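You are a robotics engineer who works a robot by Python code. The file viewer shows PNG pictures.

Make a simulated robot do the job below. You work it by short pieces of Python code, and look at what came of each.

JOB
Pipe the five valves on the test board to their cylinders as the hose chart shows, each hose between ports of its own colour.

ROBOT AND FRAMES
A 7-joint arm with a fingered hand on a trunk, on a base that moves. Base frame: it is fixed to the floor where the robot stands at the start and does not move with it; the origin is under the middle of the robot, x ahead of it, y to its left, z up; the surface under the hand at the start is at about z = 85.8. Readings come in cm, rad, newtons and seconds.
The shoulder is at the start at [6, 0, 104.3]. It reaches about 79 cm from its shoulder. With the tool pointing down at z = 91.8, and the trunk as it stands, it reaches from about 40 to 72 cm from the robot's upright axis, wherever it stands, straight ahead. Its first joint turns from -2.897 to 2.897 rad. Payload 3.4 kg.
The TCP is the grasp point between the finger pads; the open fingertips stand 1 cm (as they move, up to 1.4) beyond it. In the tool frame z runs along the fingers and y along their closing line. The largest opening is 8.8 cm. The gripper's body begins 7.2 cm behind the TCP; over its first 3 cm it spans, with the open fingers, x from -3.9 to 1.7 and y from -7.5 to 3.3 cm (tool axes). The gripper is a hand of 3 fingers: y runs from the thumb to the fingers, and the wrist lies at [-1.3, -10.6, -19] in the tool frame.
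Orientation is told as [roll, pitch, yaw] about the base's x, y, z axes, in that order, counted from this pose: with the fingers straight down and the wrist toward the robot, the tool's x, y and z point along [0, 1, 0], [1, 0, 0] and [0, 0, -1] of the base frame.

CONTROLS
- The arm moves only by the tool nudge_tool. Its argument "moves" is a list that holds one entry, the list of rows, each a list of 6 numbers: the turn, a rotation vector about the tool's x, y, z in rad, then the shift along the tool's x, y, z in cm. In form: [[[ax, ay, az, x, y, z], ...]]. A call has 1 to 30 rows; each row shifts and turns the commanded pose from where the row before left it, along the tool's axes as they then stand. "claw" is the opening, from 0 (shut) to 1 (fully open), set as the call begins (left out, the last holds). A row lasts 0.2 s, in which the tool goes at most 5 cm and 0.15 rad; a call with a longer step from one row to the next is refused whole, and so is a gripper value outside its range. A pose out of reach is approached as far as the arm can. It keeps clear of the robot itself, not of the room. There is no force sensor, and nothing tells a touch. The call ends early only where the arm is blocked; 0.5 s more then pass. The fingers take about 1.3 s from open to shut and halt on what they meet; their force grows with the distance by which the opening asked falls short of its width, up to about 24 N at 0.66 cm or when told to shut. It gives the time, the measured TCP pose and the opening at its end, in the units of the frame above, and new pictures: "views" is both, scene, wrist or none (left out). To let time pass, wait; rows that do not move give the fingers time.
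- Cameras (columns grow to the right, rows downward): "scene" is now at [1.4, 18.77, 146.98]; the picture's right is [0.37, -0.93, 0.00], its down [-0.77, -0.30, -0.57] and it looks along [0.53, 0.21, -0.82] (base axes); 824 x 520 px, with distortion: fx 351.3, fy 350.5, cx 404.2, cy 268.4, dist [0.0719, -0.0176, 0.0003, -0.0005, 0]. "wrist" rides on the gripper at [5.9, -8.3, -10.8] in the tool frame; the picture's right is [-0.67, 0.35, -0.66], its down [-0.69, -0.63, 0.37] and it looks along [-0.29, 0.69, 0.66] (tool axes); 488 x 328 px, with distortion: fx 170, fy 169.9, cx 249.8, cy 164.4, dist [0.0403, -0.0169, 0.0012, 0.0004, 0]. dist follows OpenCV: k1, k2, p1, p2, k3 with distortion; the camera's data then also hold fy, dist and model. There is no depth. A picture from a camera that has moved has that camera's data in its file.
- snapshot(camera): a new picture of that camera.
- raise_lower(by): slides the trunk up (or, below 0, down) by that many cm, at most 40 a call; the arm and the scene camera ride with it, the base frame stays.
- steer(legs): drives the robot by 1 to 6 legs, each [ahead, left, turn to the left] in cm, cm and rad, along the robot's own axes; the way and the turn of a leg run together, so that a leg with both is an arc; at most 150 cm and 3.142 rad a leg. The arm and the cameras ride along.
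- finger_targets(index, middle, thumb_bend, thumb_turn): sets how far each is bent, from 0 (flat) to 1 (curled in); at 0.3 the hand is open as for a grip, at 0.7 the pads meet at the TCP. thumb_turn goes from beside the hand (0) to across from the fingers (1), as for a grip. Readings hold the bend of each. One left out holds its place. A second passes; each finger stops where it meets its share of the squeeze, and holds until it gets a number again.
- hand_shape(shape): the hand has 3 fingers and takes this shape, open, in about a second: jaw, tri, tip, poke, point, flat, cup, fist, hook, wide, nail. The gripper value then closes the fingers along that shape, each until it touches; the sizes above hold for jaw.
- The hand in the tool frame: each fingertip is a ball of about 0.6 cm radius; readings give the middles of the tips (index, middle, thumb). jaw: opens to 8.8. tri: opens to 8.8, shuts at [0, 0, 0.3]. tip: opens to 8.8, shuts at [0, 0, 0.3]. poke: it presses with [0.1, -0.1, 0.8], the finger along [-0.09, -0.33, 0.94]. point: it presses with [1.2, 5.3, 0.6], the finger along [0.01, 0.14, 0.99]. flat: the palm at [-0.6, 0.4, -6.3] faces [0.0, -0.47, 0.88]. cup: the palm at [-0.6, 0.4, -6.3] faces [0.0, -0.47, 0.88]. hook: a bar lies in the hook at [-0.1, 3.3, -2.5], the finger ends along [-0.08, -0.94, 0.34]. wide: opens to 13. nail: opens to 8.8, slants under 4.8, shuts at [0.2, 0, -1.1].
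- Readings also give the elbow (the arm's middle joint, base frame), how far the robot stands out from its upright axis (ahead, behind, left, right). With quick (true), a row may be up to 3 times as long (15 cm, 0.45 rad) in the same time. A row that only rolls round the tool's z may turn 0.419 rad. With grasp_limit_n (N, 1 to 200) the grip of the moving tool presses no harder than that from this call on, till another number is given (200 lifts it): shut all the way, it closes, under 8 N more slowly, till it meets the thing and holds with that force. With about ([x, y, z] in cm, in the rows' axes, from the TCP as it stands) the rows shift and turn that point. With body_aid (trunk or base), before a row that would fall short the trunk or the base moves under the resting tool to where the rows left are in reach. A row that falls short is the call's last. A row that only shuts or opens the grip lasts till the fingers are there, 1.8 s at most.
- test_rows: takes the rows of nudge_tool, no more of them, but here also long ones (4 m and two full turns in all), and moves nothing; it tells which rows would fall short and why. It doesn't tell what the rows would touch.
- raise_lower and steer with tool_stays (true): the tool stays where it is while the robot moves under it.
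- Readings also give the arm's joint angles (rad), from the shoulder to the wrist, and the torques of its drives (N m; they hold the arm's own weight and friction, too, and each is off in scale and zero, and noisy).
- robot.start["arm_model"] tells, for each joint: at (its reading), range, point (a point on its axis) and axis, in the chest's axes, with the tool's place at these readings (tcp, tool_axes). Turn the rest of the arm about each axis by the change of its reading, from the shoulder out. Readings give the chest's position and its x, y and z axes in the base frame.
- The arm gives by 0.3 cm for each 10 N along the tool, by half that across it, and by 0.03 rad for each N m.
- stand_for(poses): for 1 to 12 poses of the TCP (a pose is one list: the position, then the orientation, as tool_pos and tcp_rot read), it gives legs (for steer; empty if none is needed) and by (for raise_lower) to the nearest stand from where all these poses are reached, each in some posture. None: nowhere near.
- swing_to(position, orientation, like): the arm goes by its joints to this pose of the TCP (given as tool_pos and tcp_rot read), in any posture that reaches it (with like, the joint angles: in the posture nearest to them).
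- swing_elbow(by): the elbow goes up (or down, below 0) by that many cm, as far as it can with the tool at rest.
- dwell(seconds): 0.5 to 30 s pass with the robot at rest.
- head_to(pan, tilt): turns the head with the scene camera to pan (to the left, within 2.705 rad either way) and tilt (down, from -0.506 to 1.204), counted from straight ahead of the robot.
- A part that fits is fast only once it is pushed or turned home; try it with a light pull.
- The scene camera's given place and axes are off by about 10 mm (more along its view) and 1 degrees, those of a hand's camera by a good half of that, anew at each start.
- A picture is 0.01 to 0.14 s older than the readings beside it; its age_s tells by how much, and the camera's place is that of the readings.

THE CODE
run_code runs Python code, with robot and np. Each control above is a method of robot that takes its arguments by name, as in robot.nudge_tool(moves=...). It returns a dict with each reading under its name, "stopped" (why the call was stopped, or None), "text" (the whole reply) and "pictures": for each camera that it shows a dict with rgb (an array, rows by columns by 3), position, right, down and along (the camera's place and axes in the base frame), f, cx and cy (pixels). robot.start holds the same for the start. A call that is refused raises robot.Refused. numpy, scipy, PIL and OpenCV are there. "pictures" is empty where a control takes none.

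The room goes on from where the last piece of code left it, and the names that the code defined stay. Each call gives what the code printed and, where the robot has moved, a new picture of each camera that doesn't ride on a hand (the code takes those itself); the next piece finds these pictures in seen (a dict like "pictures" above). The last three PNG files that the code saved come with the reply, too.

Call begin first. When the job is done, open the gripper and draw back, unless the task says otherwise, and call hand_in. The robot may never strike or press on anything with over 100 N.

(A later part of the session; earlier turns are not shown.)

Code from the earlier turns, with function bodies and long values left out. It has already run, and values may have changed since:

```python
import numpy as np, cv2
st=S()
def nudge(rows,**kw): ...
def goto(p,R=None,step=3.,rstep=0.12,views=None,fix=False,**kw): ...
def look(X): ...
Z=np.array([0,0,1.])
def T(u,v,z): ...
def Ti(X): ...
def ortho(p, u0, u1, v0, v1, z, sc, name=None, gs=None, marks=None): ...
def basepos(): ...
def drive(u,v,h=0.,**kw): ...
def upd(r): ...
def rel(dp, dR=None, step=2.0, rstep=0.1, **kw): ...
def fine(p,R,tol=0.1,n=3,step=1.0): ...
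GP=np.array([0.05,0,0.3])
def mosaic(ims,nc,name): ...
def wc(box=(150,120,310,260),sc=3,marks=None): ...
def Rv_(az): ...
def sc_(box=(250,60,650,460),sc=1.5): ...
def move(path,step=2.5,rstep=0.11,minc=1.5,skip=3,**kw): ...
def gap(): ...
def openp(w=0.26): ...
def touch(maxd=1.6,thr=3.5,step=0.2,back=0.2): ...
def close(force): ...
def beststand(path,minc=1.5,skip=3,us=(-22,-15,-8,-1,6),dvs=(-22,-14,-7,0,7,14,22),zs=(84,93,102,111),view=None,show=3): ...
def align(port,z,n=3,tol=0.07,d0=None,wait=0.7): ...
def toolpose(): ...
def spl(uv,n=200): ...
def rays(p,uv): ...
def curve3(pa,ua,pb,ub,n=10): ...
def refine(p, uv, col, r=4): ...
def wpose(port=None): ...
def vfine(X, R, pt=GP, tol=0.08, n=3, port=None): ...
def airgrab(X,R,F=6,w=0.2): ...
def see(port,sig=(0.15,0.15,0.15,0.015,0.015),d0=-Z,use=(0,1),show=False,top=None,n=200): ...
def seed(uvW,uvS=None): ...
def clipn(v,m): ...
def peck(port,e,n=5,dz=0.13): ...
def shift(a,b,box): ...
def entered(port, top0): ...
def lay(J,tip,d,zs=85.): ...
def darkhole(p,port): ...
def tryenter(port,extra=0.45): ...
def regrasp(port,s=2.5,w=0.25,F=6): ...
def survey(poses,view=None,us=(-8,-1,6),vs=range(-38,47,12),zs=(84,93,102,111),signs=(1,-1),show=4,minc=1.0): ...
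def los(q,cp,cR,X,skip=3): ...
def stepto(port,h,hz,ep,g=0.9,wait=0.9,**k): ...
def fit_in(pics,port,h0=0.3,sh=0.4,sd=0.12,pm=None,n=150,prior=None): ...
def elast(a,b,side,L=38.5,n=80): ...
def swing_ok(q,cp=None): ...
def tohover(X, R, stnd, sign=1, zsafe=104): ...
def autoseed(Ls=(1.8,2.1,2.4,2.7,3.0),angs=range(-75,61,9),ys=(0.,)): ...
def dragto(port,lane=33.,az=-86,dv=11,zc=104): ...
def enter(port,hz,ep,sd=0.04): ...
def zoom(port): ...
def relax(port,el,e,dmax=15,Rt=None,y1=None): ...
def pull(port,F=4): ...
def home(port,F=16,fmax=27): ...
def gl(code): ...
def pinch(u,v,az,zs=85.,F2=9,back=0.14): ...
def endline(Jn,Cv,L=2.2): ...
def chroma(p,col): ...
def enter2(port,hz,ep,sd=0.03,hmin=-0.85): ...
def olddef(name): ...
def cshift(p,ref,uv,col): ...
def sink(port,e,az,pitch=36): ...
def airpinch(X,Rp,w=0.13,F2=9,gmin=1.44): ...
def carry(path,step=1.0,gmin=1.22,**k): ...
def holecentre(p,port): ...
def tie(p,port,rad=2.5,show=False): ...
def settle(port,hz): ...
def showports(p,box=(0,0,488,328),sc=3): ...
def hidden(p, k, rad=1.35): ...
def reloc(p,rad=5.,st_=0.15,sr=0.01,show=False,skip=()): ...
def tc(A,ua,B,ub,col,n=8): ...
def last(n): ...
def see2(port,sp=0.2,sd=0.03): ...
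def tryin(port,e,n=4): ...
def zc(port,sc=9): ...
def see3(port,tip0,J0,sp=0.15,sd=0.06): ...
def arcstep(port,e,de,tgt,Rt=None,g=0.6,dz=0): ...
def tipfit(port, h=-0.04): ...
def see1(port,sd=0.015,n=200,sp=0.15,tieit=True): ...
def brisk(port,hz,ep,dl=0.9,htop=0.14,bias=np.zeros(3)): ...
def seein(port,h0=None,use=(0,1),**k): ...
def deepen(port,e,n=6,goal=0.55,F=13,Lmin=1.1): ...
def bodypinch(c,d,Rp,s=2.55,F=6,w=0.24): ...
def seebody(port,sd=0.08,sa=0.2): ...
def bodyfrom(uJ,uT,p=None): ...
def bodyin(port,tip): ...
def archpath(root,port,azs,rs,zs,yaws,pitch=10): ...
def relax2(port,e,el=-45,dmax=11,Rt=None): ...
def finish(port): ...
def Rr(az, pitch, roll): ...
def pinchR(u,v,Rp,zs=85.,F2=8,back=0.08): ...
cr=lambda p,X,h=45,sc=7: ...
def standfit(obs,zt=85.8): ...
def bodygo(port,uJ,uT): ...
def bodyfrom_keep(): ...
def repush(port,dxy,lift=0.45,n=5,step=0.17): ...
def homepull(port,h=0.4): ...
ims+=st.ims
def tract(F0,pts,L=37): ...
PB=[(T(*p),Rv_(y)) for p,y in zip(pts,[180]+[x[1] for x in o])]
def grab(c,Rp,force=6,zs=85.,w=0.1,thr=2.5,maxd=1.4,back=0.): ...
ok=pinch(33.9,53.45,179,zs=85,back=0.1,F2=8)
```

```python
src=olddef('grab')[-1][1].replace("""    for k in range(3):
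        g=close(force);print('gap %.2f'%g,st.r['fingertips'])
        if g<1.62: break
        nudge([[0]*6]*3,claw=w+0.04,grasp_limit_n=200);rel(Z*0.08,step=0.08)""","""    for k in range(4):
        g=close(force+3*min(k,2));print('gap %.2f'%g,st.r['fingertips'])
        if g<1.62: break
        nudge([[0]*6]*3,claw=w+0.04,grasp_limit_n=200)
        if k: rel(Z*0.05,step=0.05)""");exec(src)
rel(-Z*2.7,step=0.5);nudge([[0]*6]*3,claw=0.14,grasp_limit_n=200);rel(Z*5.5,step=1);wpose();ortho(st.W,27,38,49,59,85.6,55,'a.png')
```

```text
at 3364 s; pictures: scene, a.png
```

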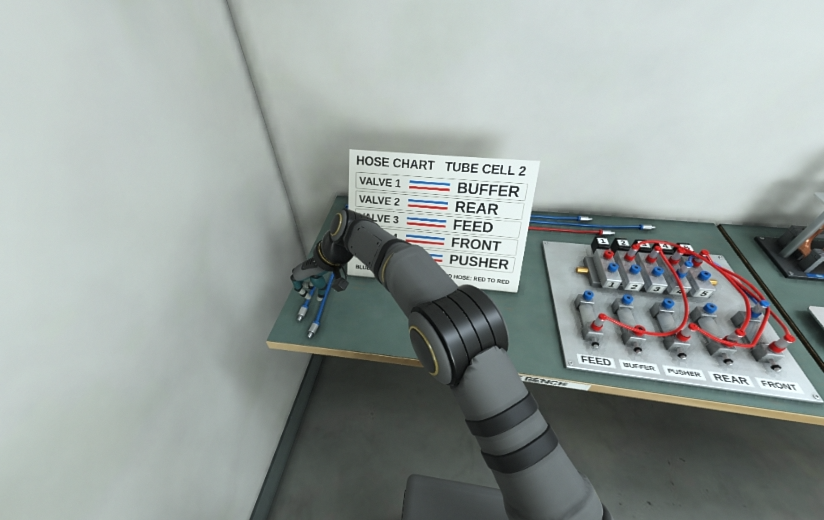

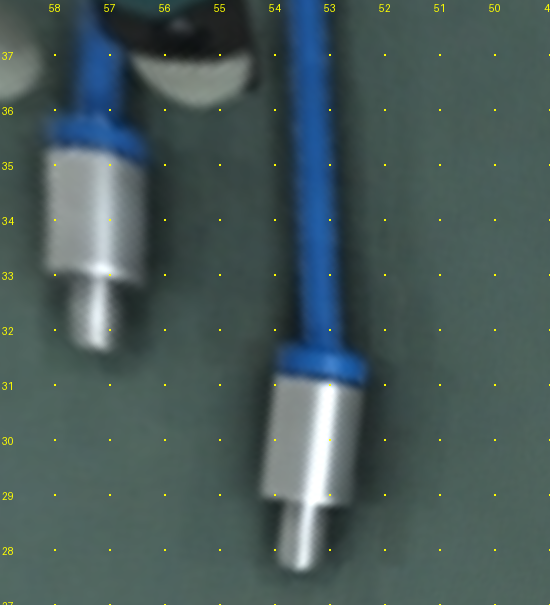

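```python
ok=pinch(33.8,53.25,182,zs=85,back=0.02,F2=8);print(ok)
```

```text
touch at z 85.61 F 5.0
err [ 0.07 -0.1  -0.01] open 2.17
gap 1.67 [[0.05, 0.75, 0.17], [-0.7, -0.2, -4.87], [0.02, -0.92, 0.26]]
1.67 1.67 1.67
True
at 3379 s; pictures: scene, m.png
```

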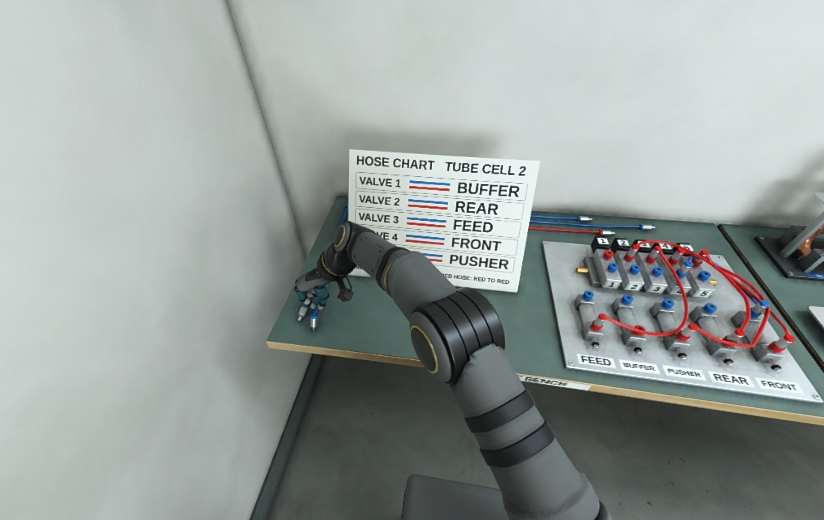

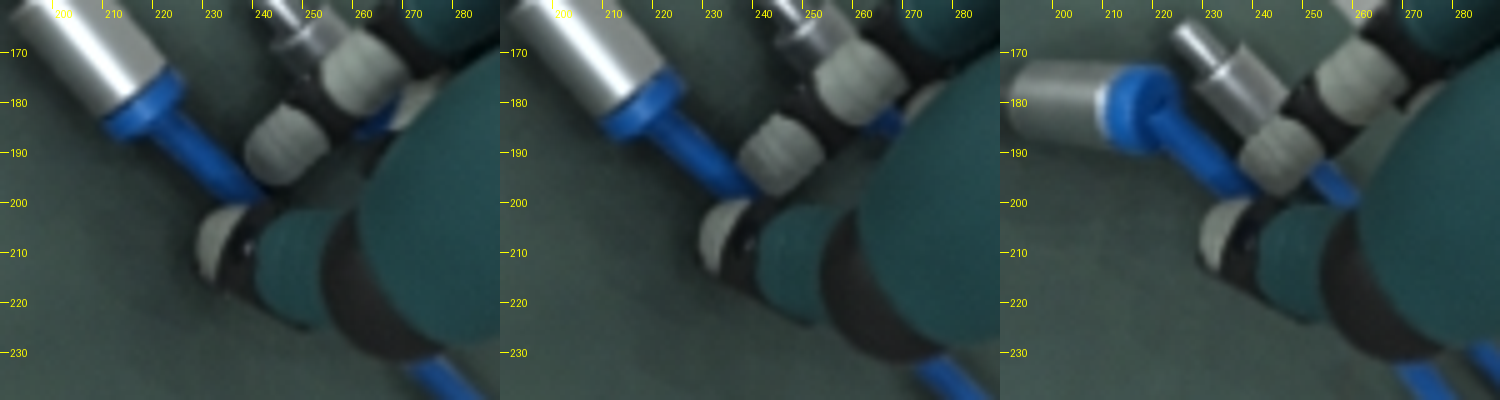

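```python
ims[:]=[];ok=carry([(T(30,53.4,95),Rv_(180)),(T(24,53.4,98),Rv_(180))],step=1.2,minc=0.3,gmin=1.3);ims.append(wc((150,120,330,280),3))
if ok: ok=carry([(T(15,53.4,102),Rv_(180)),(T(11,46,104),Rv_(192)),(T(13,34,104),Rv_(212))],step=1.5,minc=0.3,gmin=1.3);ims.append(wc((150,120,488,328),2.3))
mosaic(ims,3,'m.png')
```

```text
1.59 1.59 
1.59 1.59 1.59
at 3391 s; pictures: scene, m.png
```

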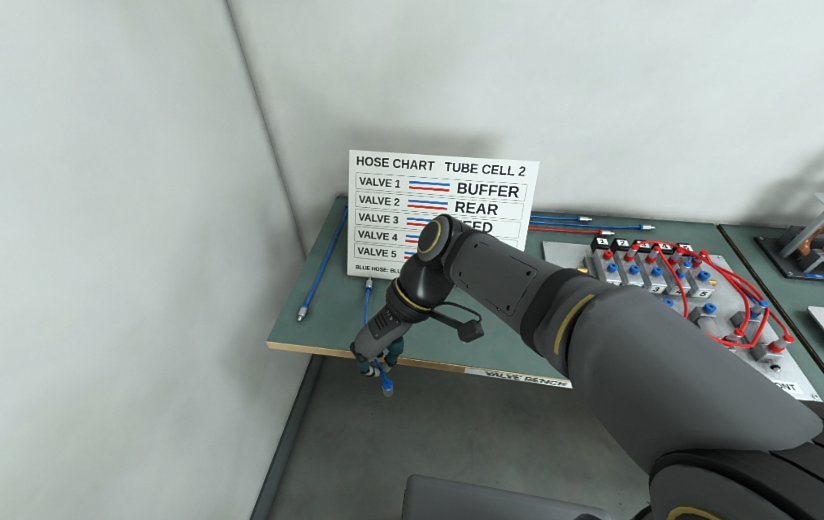

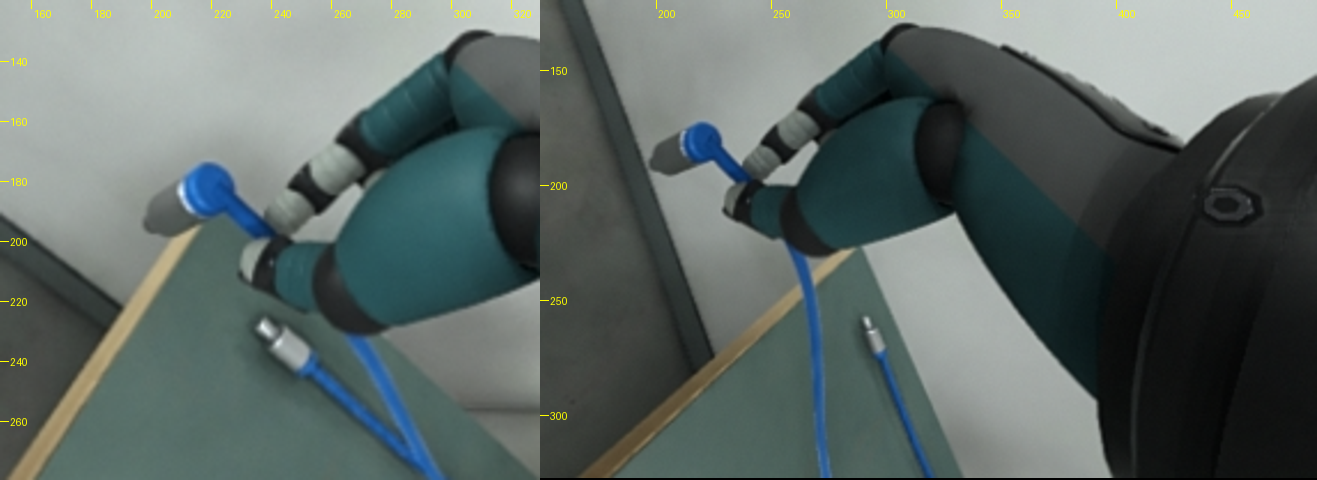

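```python
import time
for n in ['carry','drive','move','goto','nudge','survey','beststand','stand','tohover','archpath','dragto','basepos']:
    try:
        print('-----',n); print(last(n))
    except Exception as e:
        print(n,'ERR',e)
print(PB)
```

```text
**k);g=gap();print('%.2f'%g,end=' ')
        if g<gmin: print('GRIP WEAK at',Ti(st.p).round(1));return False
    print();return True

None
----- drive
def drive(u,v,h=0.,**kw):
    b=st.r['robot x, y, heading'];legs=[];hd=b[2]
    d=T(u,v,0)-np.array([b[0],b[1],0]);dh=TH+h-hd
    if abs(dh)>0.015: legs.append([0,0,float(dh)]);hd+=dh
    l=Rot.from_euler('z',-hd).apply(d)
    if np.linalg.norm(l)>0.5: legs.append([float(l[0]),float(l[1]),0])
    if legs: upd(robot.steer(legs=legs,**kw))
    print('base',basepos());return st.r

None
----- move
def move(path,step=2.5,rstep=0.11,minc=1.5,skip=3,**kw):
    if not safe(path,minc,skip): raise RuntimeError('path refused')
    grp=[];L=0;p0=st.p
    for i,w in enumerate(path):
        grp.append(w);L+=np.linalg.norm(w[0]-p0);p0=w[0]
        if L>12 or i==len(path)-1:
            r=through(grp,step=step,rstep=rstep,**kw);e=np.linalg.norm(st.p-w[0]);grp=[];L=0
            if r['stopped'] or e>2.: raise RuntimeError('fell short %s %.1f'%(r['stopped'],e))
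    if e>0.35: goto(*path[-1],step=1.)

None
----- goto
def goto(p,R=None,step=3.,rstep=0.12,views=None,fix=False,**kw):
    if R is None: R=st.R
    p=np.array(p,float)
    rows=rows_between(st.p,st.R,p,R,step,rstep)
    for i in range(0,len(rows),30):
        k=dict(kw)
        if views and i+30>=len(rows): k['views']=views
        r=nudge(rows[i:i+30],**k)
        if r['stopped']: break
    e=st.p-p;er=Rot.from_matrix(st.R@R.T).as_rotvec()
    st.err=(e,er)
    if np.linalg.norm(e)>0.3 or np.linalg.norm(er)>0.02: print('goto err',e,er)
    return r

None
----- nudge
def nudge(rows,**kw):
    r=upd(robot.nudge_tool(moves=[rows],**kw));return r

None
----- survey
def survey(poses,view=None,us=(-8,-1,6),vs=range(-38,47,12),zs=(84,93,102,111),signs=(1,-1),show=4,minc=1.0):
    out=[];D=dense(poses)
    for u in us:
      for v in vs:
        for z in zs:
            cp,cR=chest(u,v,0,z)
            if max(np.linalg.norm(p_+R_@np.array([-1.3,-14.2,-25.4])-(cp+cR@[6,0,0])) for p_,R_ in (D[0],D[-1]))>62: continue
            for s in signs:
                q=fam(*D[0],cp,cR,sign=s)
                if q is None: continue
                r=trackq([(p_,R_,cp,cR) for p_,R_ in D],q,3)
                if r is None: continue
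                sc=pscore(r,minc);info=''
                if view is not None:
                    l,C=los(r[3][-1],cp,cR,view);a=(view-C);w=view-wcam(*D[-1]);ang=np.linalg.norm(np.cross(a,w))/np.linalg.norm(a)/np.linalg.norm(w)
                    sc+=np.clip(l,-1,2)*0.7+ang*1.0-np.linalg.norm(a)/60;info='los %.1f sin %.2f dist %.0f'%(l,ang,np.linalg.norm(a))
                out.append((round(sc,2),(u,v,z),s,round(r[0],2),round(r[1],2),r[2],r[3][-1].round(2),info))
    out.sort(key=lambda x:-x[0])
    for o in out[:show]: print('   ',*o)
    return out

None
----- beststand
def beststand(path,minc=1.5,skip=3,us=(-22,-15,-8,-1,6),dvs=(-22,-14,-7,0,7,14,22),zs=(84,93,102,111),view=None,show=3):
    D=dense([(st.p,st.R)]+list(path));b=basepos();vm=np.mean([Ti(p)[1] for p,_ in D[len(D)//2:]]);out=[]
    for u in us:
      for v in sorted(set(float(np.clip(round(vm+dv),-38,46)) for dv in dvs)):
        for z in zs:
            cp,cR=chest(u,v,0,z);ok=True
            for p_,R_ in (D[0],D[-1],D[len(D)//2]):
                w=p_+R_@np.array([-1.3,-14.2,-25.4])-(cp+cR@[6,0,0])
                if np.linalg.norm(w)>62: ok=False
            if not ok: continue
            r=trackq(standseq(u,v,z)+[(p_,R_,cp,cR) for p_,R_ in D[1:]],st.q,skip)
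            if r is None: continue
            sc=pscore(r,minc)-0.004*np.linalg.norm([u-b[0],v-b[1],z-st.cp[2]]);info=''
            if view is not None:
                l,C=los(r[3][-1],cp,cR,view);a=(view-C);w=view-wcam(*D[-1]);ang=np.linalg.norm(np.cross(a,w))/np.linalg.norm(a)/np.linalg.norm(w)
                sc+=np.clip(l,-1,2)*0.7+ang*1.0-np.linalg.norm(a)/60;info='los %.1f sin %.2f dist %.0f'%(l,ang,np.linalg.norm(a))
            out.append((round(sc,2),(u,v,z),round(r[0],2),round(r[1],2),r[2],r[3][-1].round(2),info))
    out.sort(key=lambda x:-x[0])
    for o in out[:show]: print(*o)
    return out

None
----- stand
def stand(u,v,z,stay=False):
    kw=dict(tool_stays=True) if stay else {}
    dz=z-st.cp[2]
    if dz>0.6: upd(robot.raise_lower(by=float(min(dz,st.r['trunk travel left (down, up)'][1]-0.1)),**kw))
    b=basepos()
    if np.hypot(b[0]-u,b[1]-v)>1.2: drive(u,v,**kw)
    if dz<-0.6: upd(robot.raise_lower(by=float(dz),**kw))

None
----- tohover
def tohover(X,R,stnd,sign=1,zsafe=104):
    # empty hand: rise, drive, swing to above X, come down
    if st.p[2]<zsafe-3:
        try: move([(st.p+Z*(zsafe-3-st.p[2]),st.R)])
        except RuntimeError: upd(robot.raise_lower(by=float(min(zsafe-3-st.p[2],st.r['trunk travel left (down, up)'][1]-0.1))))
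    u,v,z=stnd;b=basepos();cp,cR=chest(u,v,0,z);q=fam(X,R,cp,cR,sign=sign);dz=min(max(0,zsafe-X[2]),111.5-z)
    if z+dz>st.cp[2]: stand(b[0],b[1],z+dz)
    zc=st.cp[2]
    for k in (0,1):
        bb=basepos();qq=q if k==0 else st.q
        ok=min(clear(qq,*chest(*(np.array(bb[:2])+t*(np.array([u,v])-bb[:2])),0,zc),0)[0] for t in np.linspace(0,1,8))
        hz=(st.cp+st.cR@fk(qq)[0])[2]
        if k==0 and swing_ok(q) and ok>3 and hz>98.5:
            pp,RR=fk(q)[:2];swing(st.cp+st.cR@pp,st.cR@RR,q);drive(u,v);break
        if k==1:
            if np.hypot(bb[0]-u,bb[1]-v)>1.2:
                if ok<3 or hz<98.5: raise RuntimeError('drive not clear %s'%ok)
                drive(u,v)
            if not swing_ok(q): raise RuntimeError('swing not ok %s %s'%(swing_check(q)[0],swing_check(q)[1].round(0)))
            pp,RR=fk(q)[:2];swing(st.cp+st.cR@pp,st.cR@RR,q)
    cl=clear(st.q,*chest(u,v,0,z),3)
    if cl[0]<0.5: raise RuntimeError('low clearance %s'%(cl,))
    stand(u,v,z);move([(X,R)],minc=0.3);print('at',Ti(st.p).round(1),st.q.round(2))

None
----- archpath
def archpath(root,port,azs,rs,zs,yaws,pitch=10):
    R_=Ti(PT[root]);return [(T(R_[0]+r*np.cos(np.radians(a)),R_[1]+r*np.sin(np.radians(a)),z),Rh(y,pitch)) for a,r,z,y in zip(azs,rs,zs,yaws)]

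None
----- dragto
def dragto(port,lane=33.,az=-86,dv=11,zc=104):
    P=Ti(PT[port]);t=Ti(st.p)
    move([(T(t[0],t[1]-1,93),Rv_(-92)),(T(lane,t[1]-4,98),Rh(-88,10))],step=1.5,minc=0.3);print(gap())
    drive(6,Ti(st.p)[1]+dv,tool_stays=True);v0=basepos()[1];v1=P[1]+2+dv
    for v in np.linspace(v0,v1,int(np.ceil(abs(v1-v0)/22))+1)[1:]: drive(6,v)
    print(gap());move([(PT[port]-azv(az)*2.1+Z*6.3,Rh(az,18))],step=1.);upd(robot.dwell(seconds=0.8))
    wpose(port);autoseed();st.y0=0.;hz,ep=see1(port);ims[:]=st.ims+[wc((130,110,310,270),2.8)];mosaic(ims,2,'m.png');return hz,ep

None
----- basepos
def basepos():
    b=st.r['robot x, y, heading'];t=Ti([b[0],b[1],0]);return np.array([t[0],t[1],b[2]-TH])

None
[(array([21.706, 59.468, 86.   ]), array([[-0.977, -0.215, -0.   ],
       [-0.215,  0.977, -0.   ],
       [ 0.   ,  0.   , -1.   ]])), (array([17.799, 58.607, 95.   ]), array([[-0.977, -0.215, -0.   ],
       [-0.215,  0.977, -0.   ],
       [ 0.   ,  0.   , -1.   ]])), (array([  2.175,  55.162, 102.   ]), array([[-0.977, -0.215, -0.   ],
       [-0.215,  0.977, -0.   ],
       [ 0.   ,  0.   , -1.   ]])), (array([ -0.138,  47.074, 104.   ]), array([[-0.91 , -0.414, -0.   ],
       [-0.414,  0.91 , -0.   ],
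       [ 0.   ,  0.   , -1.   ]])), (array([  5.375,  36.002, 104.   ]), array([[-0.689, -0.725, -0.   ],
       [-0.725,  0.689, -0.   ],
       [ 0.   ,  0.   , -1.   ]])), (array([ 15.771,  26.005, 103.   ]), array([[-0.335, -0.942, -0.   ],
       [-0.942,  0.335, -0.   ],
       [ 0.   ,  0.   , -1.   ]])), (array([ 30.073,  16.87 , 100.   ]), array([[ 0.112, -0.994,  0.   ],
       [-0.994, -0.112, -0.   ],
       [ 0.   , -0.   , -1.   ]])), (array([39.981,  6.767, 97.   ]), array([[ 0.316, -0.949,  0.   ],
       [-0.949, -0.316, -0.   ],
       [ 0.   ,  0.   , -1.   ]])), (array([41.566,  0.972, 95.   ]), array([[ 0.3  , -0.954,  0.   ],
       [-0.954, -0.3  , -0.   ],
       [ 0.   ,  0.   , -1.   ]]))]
at 3391 s; pictures: none, as the robot has not moved
```

```python
for n in ['carry','look','cal','snap','here','both','wpose','vfine','tie','reloc','standfit','bodypinch','bodygo','bodyin','homepull','repush','openp','gap','Rv_','Rh','Rr','mosaic','wc','sc_','cr','zc','ortho','crop']:
    try:
        print('-----',n); last(n)
    except Exception as e:
        print(n,'ERR',e)
```

```text
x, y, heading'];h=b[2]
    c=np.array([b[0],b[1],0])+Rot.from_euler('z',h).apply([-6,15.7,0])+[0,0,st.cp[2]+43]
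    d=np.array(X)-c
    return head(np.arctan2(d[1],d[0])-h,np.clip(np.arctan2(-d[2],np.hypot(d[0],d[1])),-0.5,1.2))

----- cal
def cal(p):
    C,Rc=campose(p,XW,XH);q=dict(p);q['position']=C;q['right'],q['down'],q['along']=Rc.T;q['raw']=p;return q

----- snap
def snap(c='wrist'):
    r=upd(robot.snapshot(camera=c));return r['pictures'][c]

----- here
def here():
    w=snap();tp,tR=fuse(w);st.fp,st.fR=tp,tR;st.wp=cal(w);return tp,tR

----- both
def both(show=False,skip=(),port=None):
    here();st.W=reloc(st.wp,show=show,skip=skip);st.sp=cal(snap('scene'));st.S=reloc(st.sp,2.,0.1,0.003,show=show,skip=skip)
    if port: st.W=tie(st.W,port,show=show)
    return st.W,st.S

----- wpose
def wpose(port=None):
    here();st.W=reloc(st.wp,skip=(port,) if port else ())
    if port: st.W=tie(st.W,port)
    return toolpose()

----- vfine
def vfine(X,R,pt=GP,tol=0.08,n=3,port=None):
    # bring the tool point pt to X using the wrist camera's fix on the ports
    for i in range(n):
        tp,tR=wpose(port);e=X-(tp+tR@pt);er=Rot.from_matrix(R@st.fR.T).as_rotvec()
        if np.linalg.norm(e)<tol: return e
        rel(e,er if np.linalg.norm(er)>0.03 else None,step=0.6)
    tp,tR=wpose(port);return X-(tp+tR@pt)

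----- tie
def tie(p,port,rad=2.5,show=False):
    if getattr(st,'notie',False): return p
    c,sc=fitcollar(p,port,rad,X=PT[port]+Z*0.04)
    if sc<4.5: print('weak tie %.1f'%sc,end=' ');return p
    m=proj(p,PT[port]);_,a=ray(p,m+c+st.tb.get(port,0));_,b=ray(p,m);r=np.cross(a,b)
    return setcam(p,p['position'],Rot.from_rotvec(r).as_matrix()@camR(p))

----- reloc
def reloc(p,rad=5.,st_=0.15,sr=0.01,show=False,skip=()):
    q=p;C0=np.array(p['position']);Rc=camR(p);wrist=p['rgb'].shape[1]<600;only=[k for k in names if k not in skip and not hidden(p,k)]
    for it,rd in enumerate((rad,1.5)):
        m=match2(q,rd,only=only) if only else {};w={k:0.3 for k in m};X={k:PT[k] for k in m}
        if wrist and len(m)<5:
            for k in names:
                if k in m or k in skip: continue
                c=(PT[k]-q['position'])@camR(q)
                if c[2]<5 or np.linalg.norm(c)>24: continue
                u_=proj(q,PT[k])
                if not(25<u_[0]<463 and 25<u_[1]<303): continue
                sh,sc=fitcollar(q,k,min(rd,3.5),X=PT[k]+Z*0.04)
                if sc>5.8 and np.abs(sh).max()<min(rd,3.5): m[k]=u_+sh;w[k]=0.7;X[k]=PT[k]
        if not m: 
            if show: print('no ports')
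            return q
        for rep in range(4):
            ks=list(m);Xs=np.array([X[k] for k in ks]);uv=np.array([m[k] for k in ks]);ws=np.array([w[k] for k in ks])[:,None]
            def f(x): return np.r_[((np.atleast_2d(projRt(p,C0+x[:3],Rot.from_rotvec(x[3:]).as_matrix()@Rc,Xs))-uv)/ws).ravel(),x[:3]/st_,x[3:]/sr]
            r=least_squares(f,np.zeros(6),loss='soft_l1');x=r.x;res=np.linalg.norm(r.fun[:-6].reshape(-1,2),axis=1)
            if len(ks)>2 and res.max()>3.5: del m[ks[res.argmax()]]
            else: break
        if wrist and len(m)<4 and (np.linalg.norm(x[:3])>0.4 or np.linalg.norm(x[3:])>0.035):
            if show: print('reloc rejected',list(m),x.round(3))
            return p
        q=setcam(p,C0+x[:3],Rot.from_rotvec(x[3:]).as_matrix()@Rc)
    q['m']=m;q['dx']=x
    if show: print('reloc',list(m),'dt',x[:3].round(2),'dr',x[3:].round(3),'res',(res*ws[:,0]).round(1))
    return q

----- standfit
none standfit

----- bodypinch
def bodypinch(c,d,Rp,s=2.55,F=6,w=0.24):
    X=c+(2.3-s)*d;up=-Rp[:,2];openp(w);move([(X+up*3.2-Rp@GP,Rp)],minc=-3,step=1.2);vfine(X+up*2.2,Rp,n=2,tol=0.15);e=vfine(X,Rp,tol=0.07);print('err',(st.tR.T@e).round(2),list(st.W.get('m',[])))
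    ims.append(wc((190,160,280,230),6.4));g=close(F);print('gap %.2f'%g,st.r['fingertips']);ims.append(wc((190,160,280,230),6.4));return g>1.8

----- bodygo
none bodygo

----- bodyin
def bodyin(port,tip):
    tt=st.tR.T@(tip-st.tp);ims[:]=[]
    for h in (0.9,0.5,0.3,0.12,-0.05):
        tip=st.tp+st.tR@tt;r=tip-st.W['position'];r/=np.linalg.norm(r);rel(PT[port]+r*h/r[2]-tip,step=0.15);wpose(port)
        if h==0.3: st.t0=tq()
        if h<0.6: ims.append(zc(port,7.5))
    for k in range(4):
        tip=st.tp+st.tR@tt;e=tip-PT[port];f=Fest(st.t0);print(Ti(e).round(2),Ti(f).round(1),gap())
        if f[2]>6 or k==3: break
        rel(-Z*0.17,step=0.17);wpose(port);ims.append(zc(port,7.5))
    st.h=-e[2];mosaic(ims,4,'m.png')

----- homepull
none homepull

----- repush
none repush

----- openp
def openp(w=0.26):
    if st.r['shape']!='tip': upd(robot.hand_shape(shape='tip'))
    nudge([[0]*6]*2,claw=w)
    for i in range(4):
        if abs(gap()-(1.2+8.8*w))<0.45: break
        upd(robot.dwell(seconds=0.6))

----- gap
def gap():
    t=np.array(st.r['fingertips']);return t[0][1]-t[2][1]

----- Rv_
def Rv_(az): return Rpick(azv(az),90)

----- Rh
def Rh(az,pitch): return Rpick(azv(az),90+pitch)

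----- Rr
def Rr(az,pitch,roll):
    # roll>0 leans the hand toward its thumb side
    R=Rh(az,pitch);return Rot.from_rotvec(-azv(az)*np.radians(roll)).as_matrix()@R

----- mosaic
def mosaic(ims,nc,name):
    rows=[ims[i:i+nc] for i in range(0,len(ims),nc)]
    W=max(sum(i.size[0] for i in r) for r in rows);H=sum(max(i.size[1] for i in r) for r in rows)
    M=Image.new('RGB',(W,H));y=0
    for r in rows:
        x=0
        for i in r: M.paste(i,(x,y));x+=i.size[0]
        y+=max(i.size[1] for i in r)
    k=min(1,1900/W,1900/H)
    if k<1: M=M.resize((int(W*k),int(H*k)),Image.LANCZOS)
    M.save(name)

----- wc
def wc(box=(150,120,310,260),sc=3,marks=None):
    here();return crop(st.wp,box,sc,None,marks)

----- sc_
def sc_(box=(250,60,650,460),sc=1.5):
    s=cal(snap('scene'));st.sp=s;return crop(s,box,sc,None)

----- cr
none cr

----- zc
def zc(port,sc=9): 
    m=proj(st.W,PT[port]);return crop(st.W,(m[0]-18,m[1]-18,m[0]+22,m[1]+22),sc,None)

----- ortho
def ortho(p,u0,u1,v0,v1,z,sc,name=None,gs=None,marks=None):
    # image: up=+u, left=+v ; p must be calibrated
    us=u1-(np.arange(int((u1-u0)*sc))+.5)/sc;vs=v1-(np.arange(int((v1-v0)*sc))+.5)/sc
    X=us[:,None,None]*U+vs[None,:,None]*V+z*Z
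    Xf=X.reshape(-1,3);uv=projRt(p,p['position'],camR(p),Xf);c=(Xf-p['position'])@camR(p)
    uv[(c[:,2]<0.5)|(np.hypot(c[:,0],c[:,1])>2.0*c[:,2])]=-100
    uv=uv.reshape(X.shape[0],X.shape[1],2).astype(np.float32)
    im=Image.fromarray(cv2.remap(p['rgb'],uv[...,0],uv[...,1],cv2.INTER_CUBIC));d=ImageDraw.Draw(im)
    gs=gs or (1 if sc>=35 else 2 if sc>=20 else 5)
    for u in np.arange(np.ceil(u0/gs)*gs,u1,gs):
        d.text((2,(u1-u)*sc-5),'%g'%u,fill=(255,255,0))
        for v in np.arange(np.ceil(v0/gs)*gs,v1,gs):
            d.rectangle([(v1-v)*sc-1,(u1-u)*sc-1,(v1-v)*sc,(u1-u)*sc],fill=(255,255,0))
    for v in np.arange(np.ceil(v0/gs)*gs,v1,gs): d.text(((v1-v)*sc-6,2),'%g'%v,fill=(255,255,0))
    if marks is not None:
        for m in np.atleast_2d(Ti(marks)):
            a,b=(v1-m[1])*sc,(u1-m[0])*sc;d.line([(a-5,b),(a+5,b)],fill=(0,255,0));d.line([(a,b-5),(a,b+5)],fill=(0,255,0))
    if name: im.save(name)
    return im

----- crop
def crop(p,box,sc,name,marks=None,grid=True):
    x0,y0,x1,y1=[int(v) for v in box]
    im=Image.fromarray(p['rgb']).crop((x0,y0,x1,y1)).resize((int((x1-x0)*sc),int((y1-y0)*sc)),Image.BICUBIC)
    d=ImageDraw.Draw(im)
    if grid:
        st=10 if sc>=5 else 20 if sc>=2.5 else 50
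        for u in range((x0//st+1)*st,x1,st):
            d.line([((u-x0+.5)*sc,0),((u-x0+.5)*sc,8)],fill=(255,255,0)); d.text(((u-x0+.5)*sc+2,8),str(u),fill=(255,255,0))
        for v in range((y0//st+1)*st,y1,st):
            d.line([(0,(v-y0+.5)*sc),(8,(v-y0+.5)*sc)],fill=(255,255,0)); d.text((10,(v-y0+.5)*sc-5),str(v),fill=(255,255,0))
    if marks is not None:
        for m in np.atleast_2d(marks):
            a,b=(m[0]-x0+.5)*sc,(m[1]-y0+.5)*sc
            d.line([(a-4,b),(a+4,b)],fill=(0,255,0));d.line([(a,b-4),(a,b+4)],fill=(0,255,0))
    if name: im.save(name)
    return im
at 3391 s; pictures: none, as the robot has not moved
```

```python
last('carry')
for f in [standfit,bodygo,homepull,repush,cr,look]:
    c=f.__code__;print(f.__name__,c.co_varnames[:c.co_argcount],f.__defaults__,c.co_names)
print(basepos(),Ti(st.p),st.q.round(2),gap(),st.cp)
look(T(30,36,90));a=sc_((0,0,824,520),1.5);b=wc((0,0,488,328),2.2);mosaic([a,b],1,'m.png')
```

```text
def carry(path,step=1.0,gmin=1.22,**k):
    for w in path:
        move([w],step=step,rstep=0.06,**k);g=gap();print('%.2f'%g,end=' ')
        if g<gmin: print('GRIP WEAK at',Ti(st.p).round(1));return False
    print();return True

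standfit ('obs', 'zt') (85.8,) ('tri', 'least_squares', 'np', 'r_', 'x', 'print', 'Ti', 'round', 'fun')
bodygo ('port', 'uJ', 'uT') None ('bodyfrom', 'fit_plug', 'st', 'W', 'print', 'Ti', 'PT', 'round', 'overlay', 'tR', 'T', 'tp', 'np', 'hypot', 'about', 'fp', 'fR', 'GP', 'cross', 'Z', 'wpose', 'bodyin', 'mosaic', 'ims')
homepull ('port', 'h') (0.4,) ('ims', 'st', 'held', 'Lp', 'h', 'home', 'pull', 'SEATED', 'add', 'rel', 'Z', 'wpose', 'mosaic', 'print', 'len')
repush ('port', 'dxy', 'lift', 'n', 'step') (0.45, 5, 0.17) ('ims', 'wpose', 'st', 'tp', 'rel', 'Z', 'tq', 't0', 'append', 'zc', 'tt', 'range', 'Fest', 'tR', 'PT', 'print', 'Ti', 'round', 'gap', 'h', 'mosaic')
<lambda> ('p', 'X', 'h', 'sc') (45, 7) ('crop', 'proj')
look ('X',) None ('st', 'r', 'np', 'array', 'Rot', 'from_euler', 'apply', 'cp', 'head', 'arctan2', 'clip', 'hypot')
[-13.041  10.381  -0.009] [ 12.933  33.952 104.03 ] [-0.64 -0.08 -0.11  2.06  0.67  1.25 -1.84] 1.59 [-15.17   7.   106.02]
at 3394 s; pictures: scene, m.png
```

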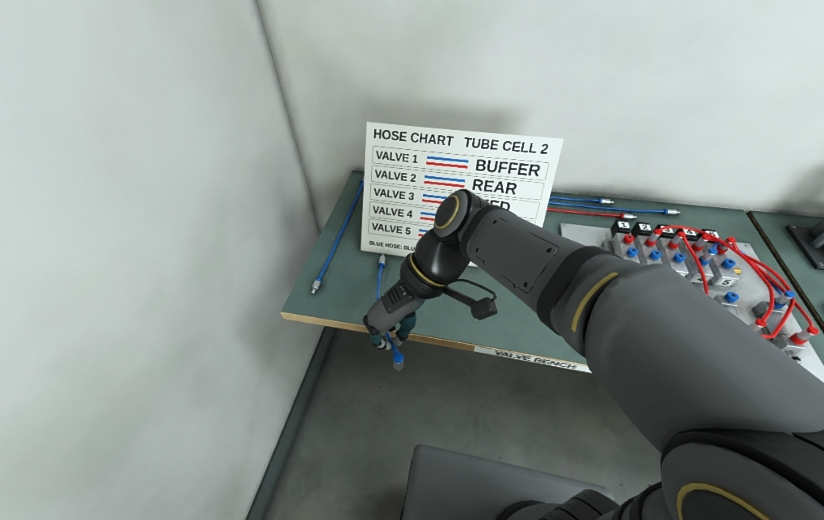

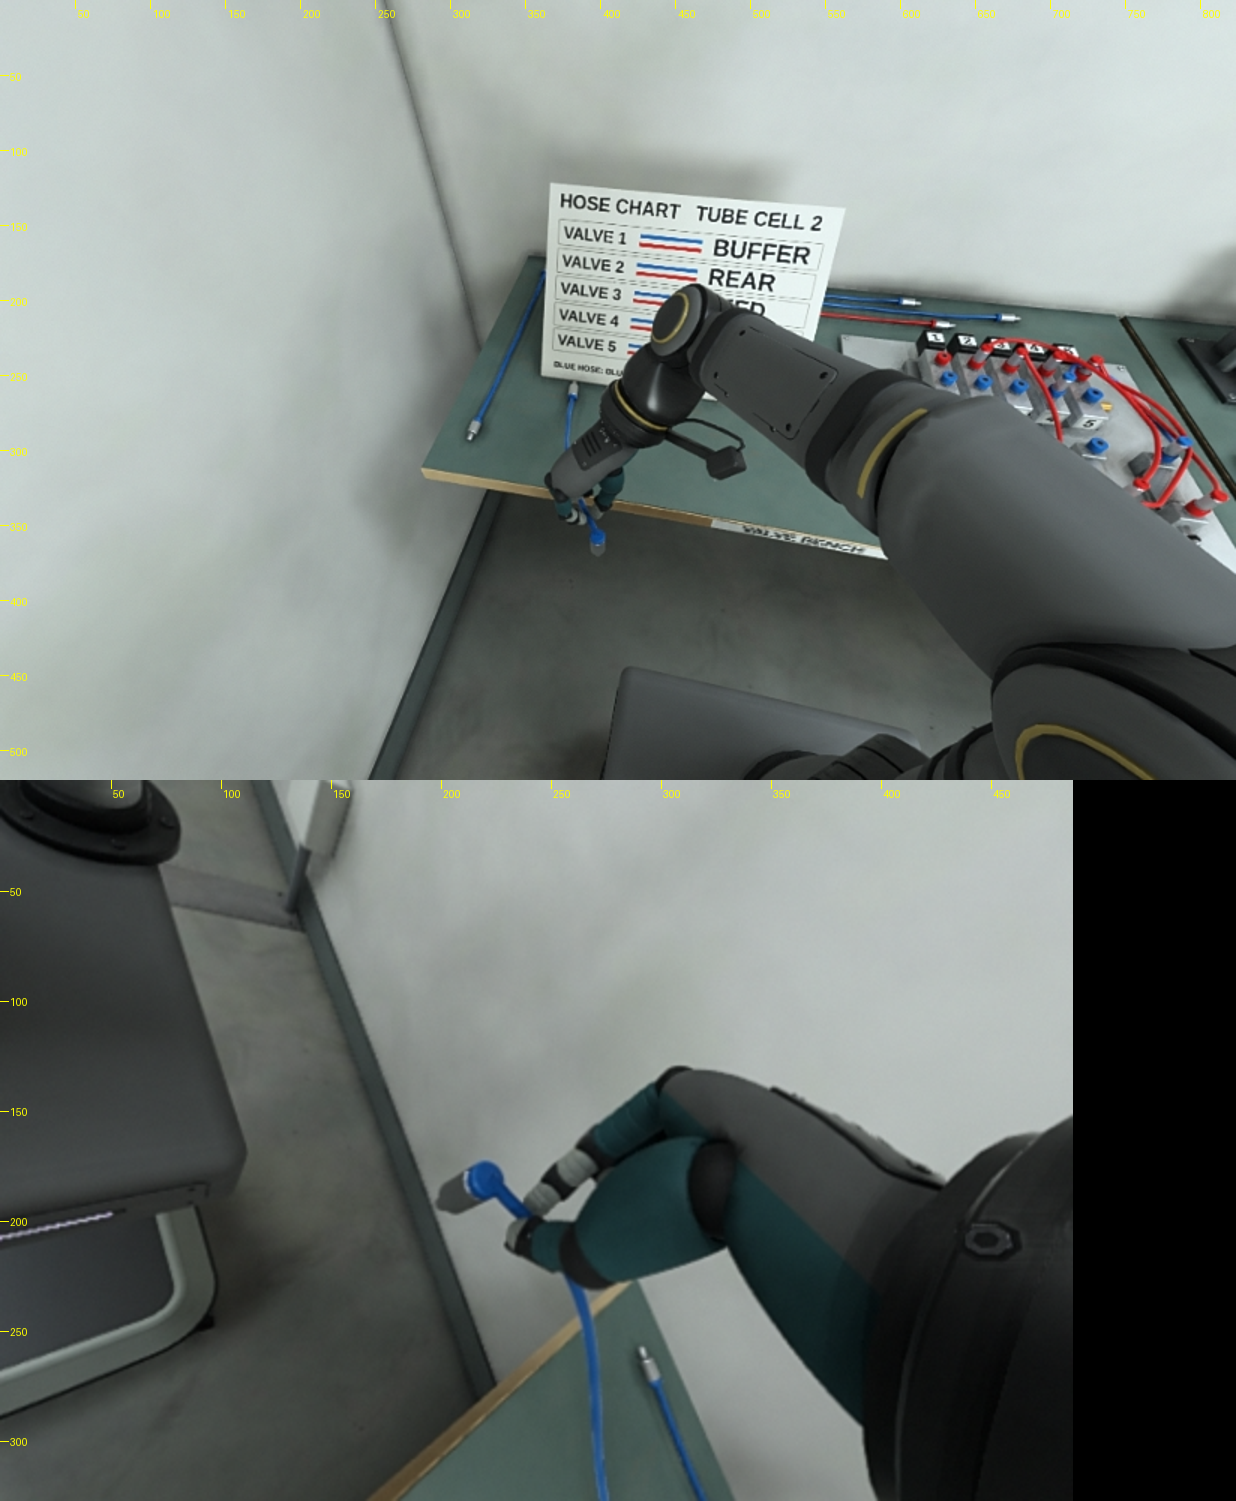

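```python
P1=[(T(21,22,103),Rv_(238))]
o=beststand(P1,us=(-22,-15,-8),dvs=(-30,-22,-14,-7,0),zs=(102,108))
P2=[(T(33,10,100),Rv_(255))]
print(survey([(st.p,st.R)]+P1,us=(-15,-8),vs=(-10,-3,4,10),zs=(106,)) and '')
print(survey(P1+P2,us=(-15,-8,-1),vs=(-24,-17,-10,-3,4),zs=(106,)) and '')
```

```text
1.94 (-8, 3.0, 108) 0.44 1.05 (np.float64(5.671348520153617), 'self') [-0.57  0.13 -0.17  1.93  0.54  1.5  -2.33] 
1.93 (-8, 3.0, 102) 0.34 1.1 (np.float64(5.6509782066222085), 'self') [-0.59  0.06 -0.18  1.81  0.53  1.66 -2.23] 
1.92 (-15, -5.0, 108) 0.44 1.11 (np.float64(5.491446821347541), 'self') [-0.54  0.49 -0.04  1.44  0.57  1.57 -2.18] 
    1.99 (-15, -10, 106) 1 0.39 1.16 (np.float64(4.8001801591272635), 'self') [-0.62  0.58 -0.02  1.22  0.6   1.62 -2.04] 
    1.98 (-8, -10, 106) 1 0.52 1.03 (np.float64(3.600238973126949), 'self') [-0.75  0.36 -0.07  1.56  0.63  1.48 -2.04] 
    1.98 (-8, -10, 106) -1 0.35 1.03 (np.float64(3.6574829618150275), 'self') [-0.74  0.35 -0.06  1.56 -2.51 -1.48  1.11] 
    1.98 (-8, 4, 106) 1 0.44 1.11 (np.float64(5.8843388313622915), 'self') [-0.61  0.09 -0.23  1.91  0.53  1.57 -2.32] 

    1.91 (-1, -17, 106) 1 0.33 1.35 (np.float64(4.341197325185544), 'self') [-0.66  0.52 -0.1   1.41  0.51  1.67 -2.39] 
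    1.91 (-1, -10, 106) 1 0.34 1.36 (np.float64(5.00591358440332), 'self') [-0.57  0.39 -0.15  1.61  0.45  1.67 -2.54] 
    1.84 (-1, -3, 106) 1 0.31 1.41 (np.float64(5.799692330280558), 'self') [-0.45  0.3  -0.18  1.74  0.36  1.68 -2.69] 
    1.82 (-1, -24, 106) 1 0.3 1.39 (np.float64(4.1494136145565275), 'self') [-0.73  0.71 -0.05  1.12  0.55  1.71 -2.23]
at 3394 s; pictures: none, as the robot has not moved
```

```python
drive(-8,-5,tool_stays=True);print(gap(),Ti(st.p))
ok=carry([(T(16,28,103.5),Rv_(225)),(T(21,22,103),Rv_(238))],step=1.2,gmin=1.4)
if ok:
    drive(-1,-14,tool_stays=True);print(gap(),Ti(st.p))
    ok=carry([(T(27,16,101),Rv_(247)),(T(33,10,100),Rv_(255))],step=1.2,gmin=1.4)
look(T(36,15,88));a=sc_((0,0,824,520),1.5);b=wc((0,0,488,328),2.2);mosaic([a,b],1,'m.png')
```

```text
base [-8.334 -4.87  -0.003]
1.59 [ 12.848  34.308 103.92 ]
1.59 1.59 
base [ -0.674 -14.249   0.002]
1.59 [ 21.057  21.982 103.11 ]
1.59 1.59
at 3413 s; pictures: scene, m.png
```

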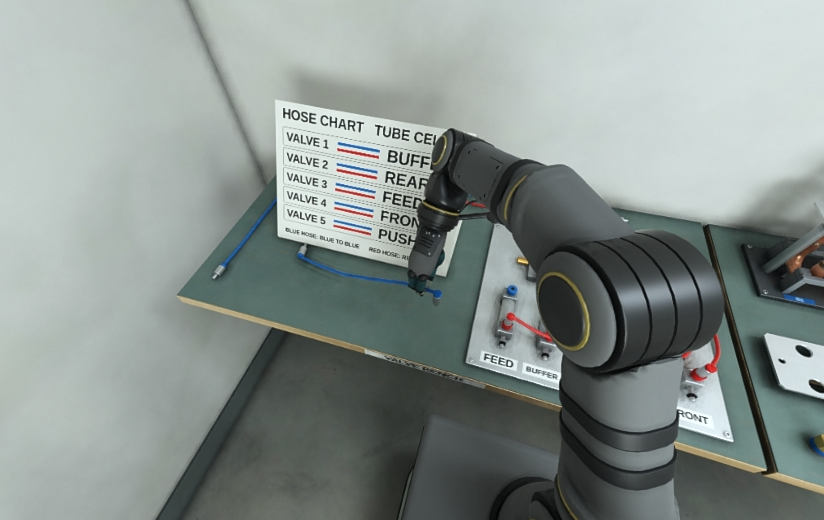

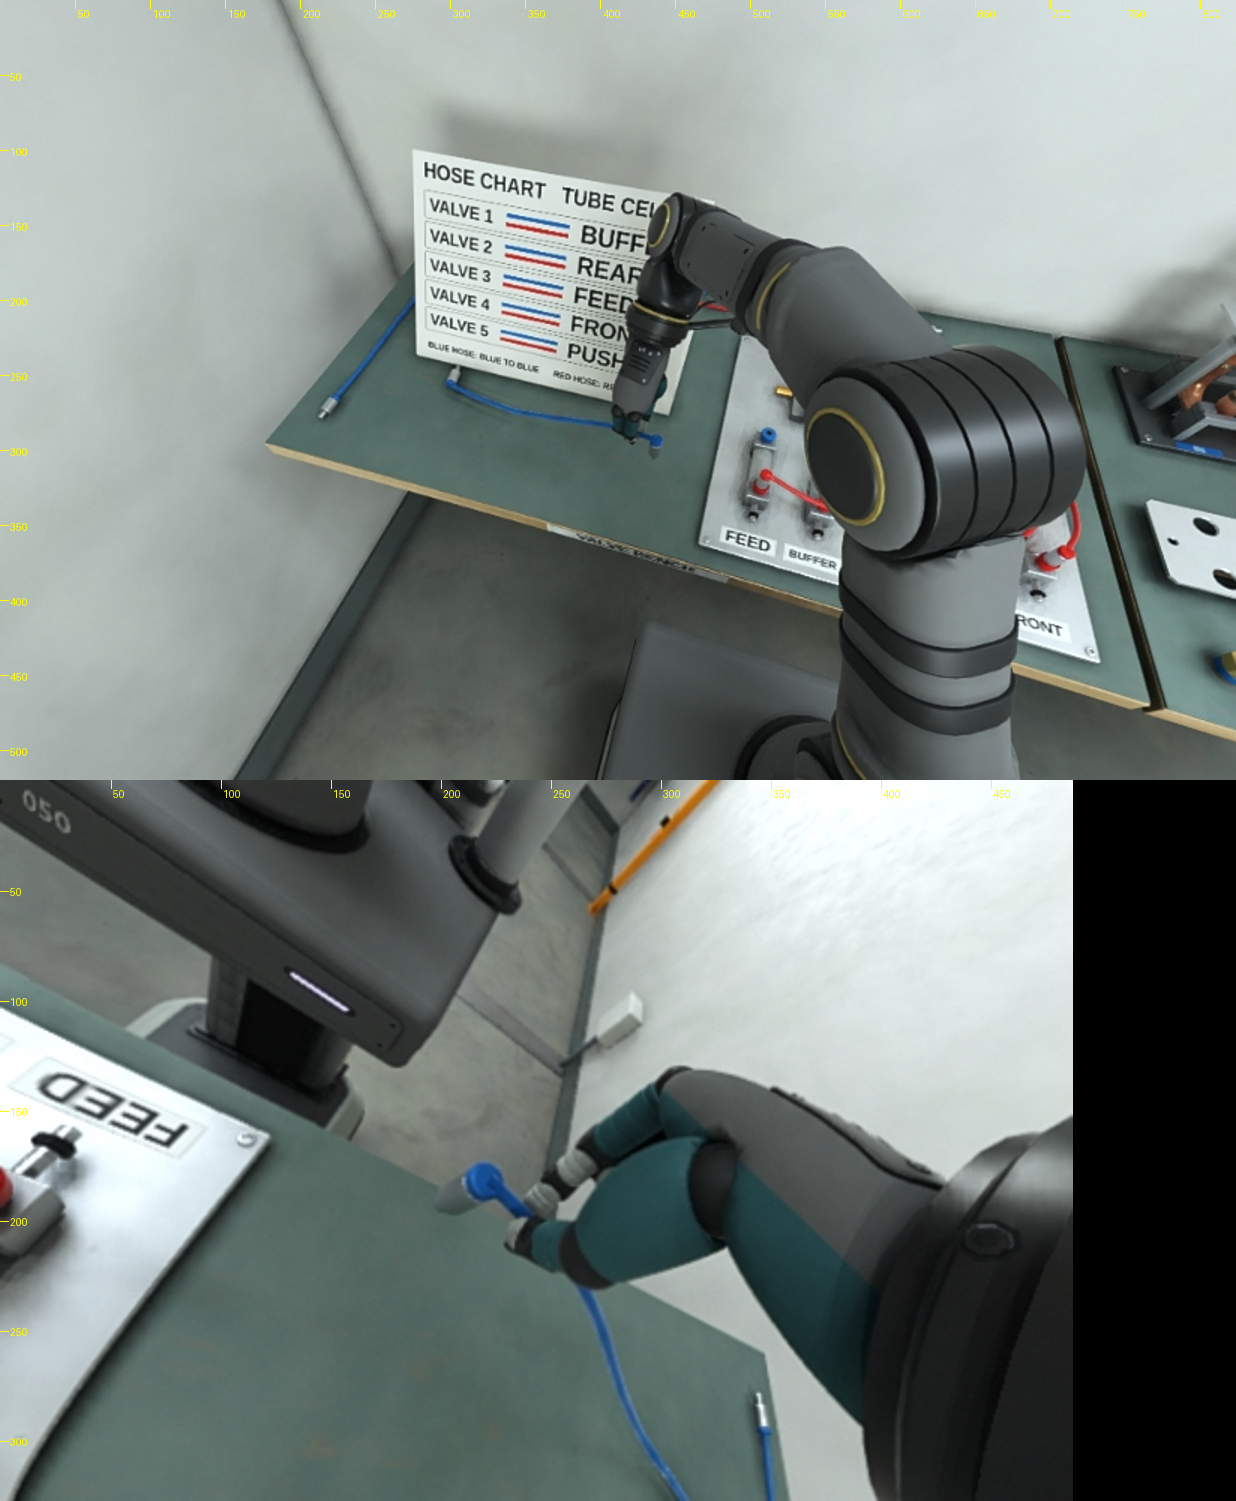

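```python
P3=[(T(38,3,98),Rv_(258)),(T(41,-3,97),Rv_(262)),(T(41,-8,95),Rv_(262)),(T(41,-8,89.2),Rv_(262))]
o=survey([(st.p,st.R)]+P3,us=(-1,3,6),vs=(-38,-32,-26,-20),zs=(102,106,110),signs=(1,))
```

```text
1.86 (3, -32, 110) 1 0.33 1.48 (1.8, 'cyl', 3) [-0.57  0.87 -0.1   1.36  0.44  1.48 -2.68] 
    1.84 (6, -32, 106) 1 0.32 1.49 (1.8, 'cyl', 3) [-0.62  0.69 -0.1   1.52  0.44  1.49 -2.65] 
    1.84 (6, -32, 110) 1 0.32 1.41 (1.8, 'cyl', 3) [-0.62  0.78 -0.1   1.52  0.46  1.41 -2.68] 
    1.65 (6, -26, 102) 1 0.25 1.55 (1.8, 'cyl', 3) [-0.53  0.52 -0.13  1.65  0.38  1.55 -2.73]
at 3413 s; pictures: none, as the robot has not moved
```

```python
drive(6,-32,tool_stays=True);print(gap(),Ti(st.p))
ok=carry(P3[:3],step=1.2,gmin=1.4)
upd(robot.dwell(seconds=0.8));wpose();print(Ti(st.tp+st.tR@GP))
look(T(40,0,88));a=sc_((200,60,650,420),2.2);b=wc((0,0,488,328),2.2);mosaic([a,b],1,'m.png')
```

```text
base [  5.595 -31.196   0.008]
1.59 [ 32.936  10.515 100.09 ]
1.59 1.59 1.59 
[40.799 -8.312 94.571]
at 3428 s; pictures: scene, m.png
```

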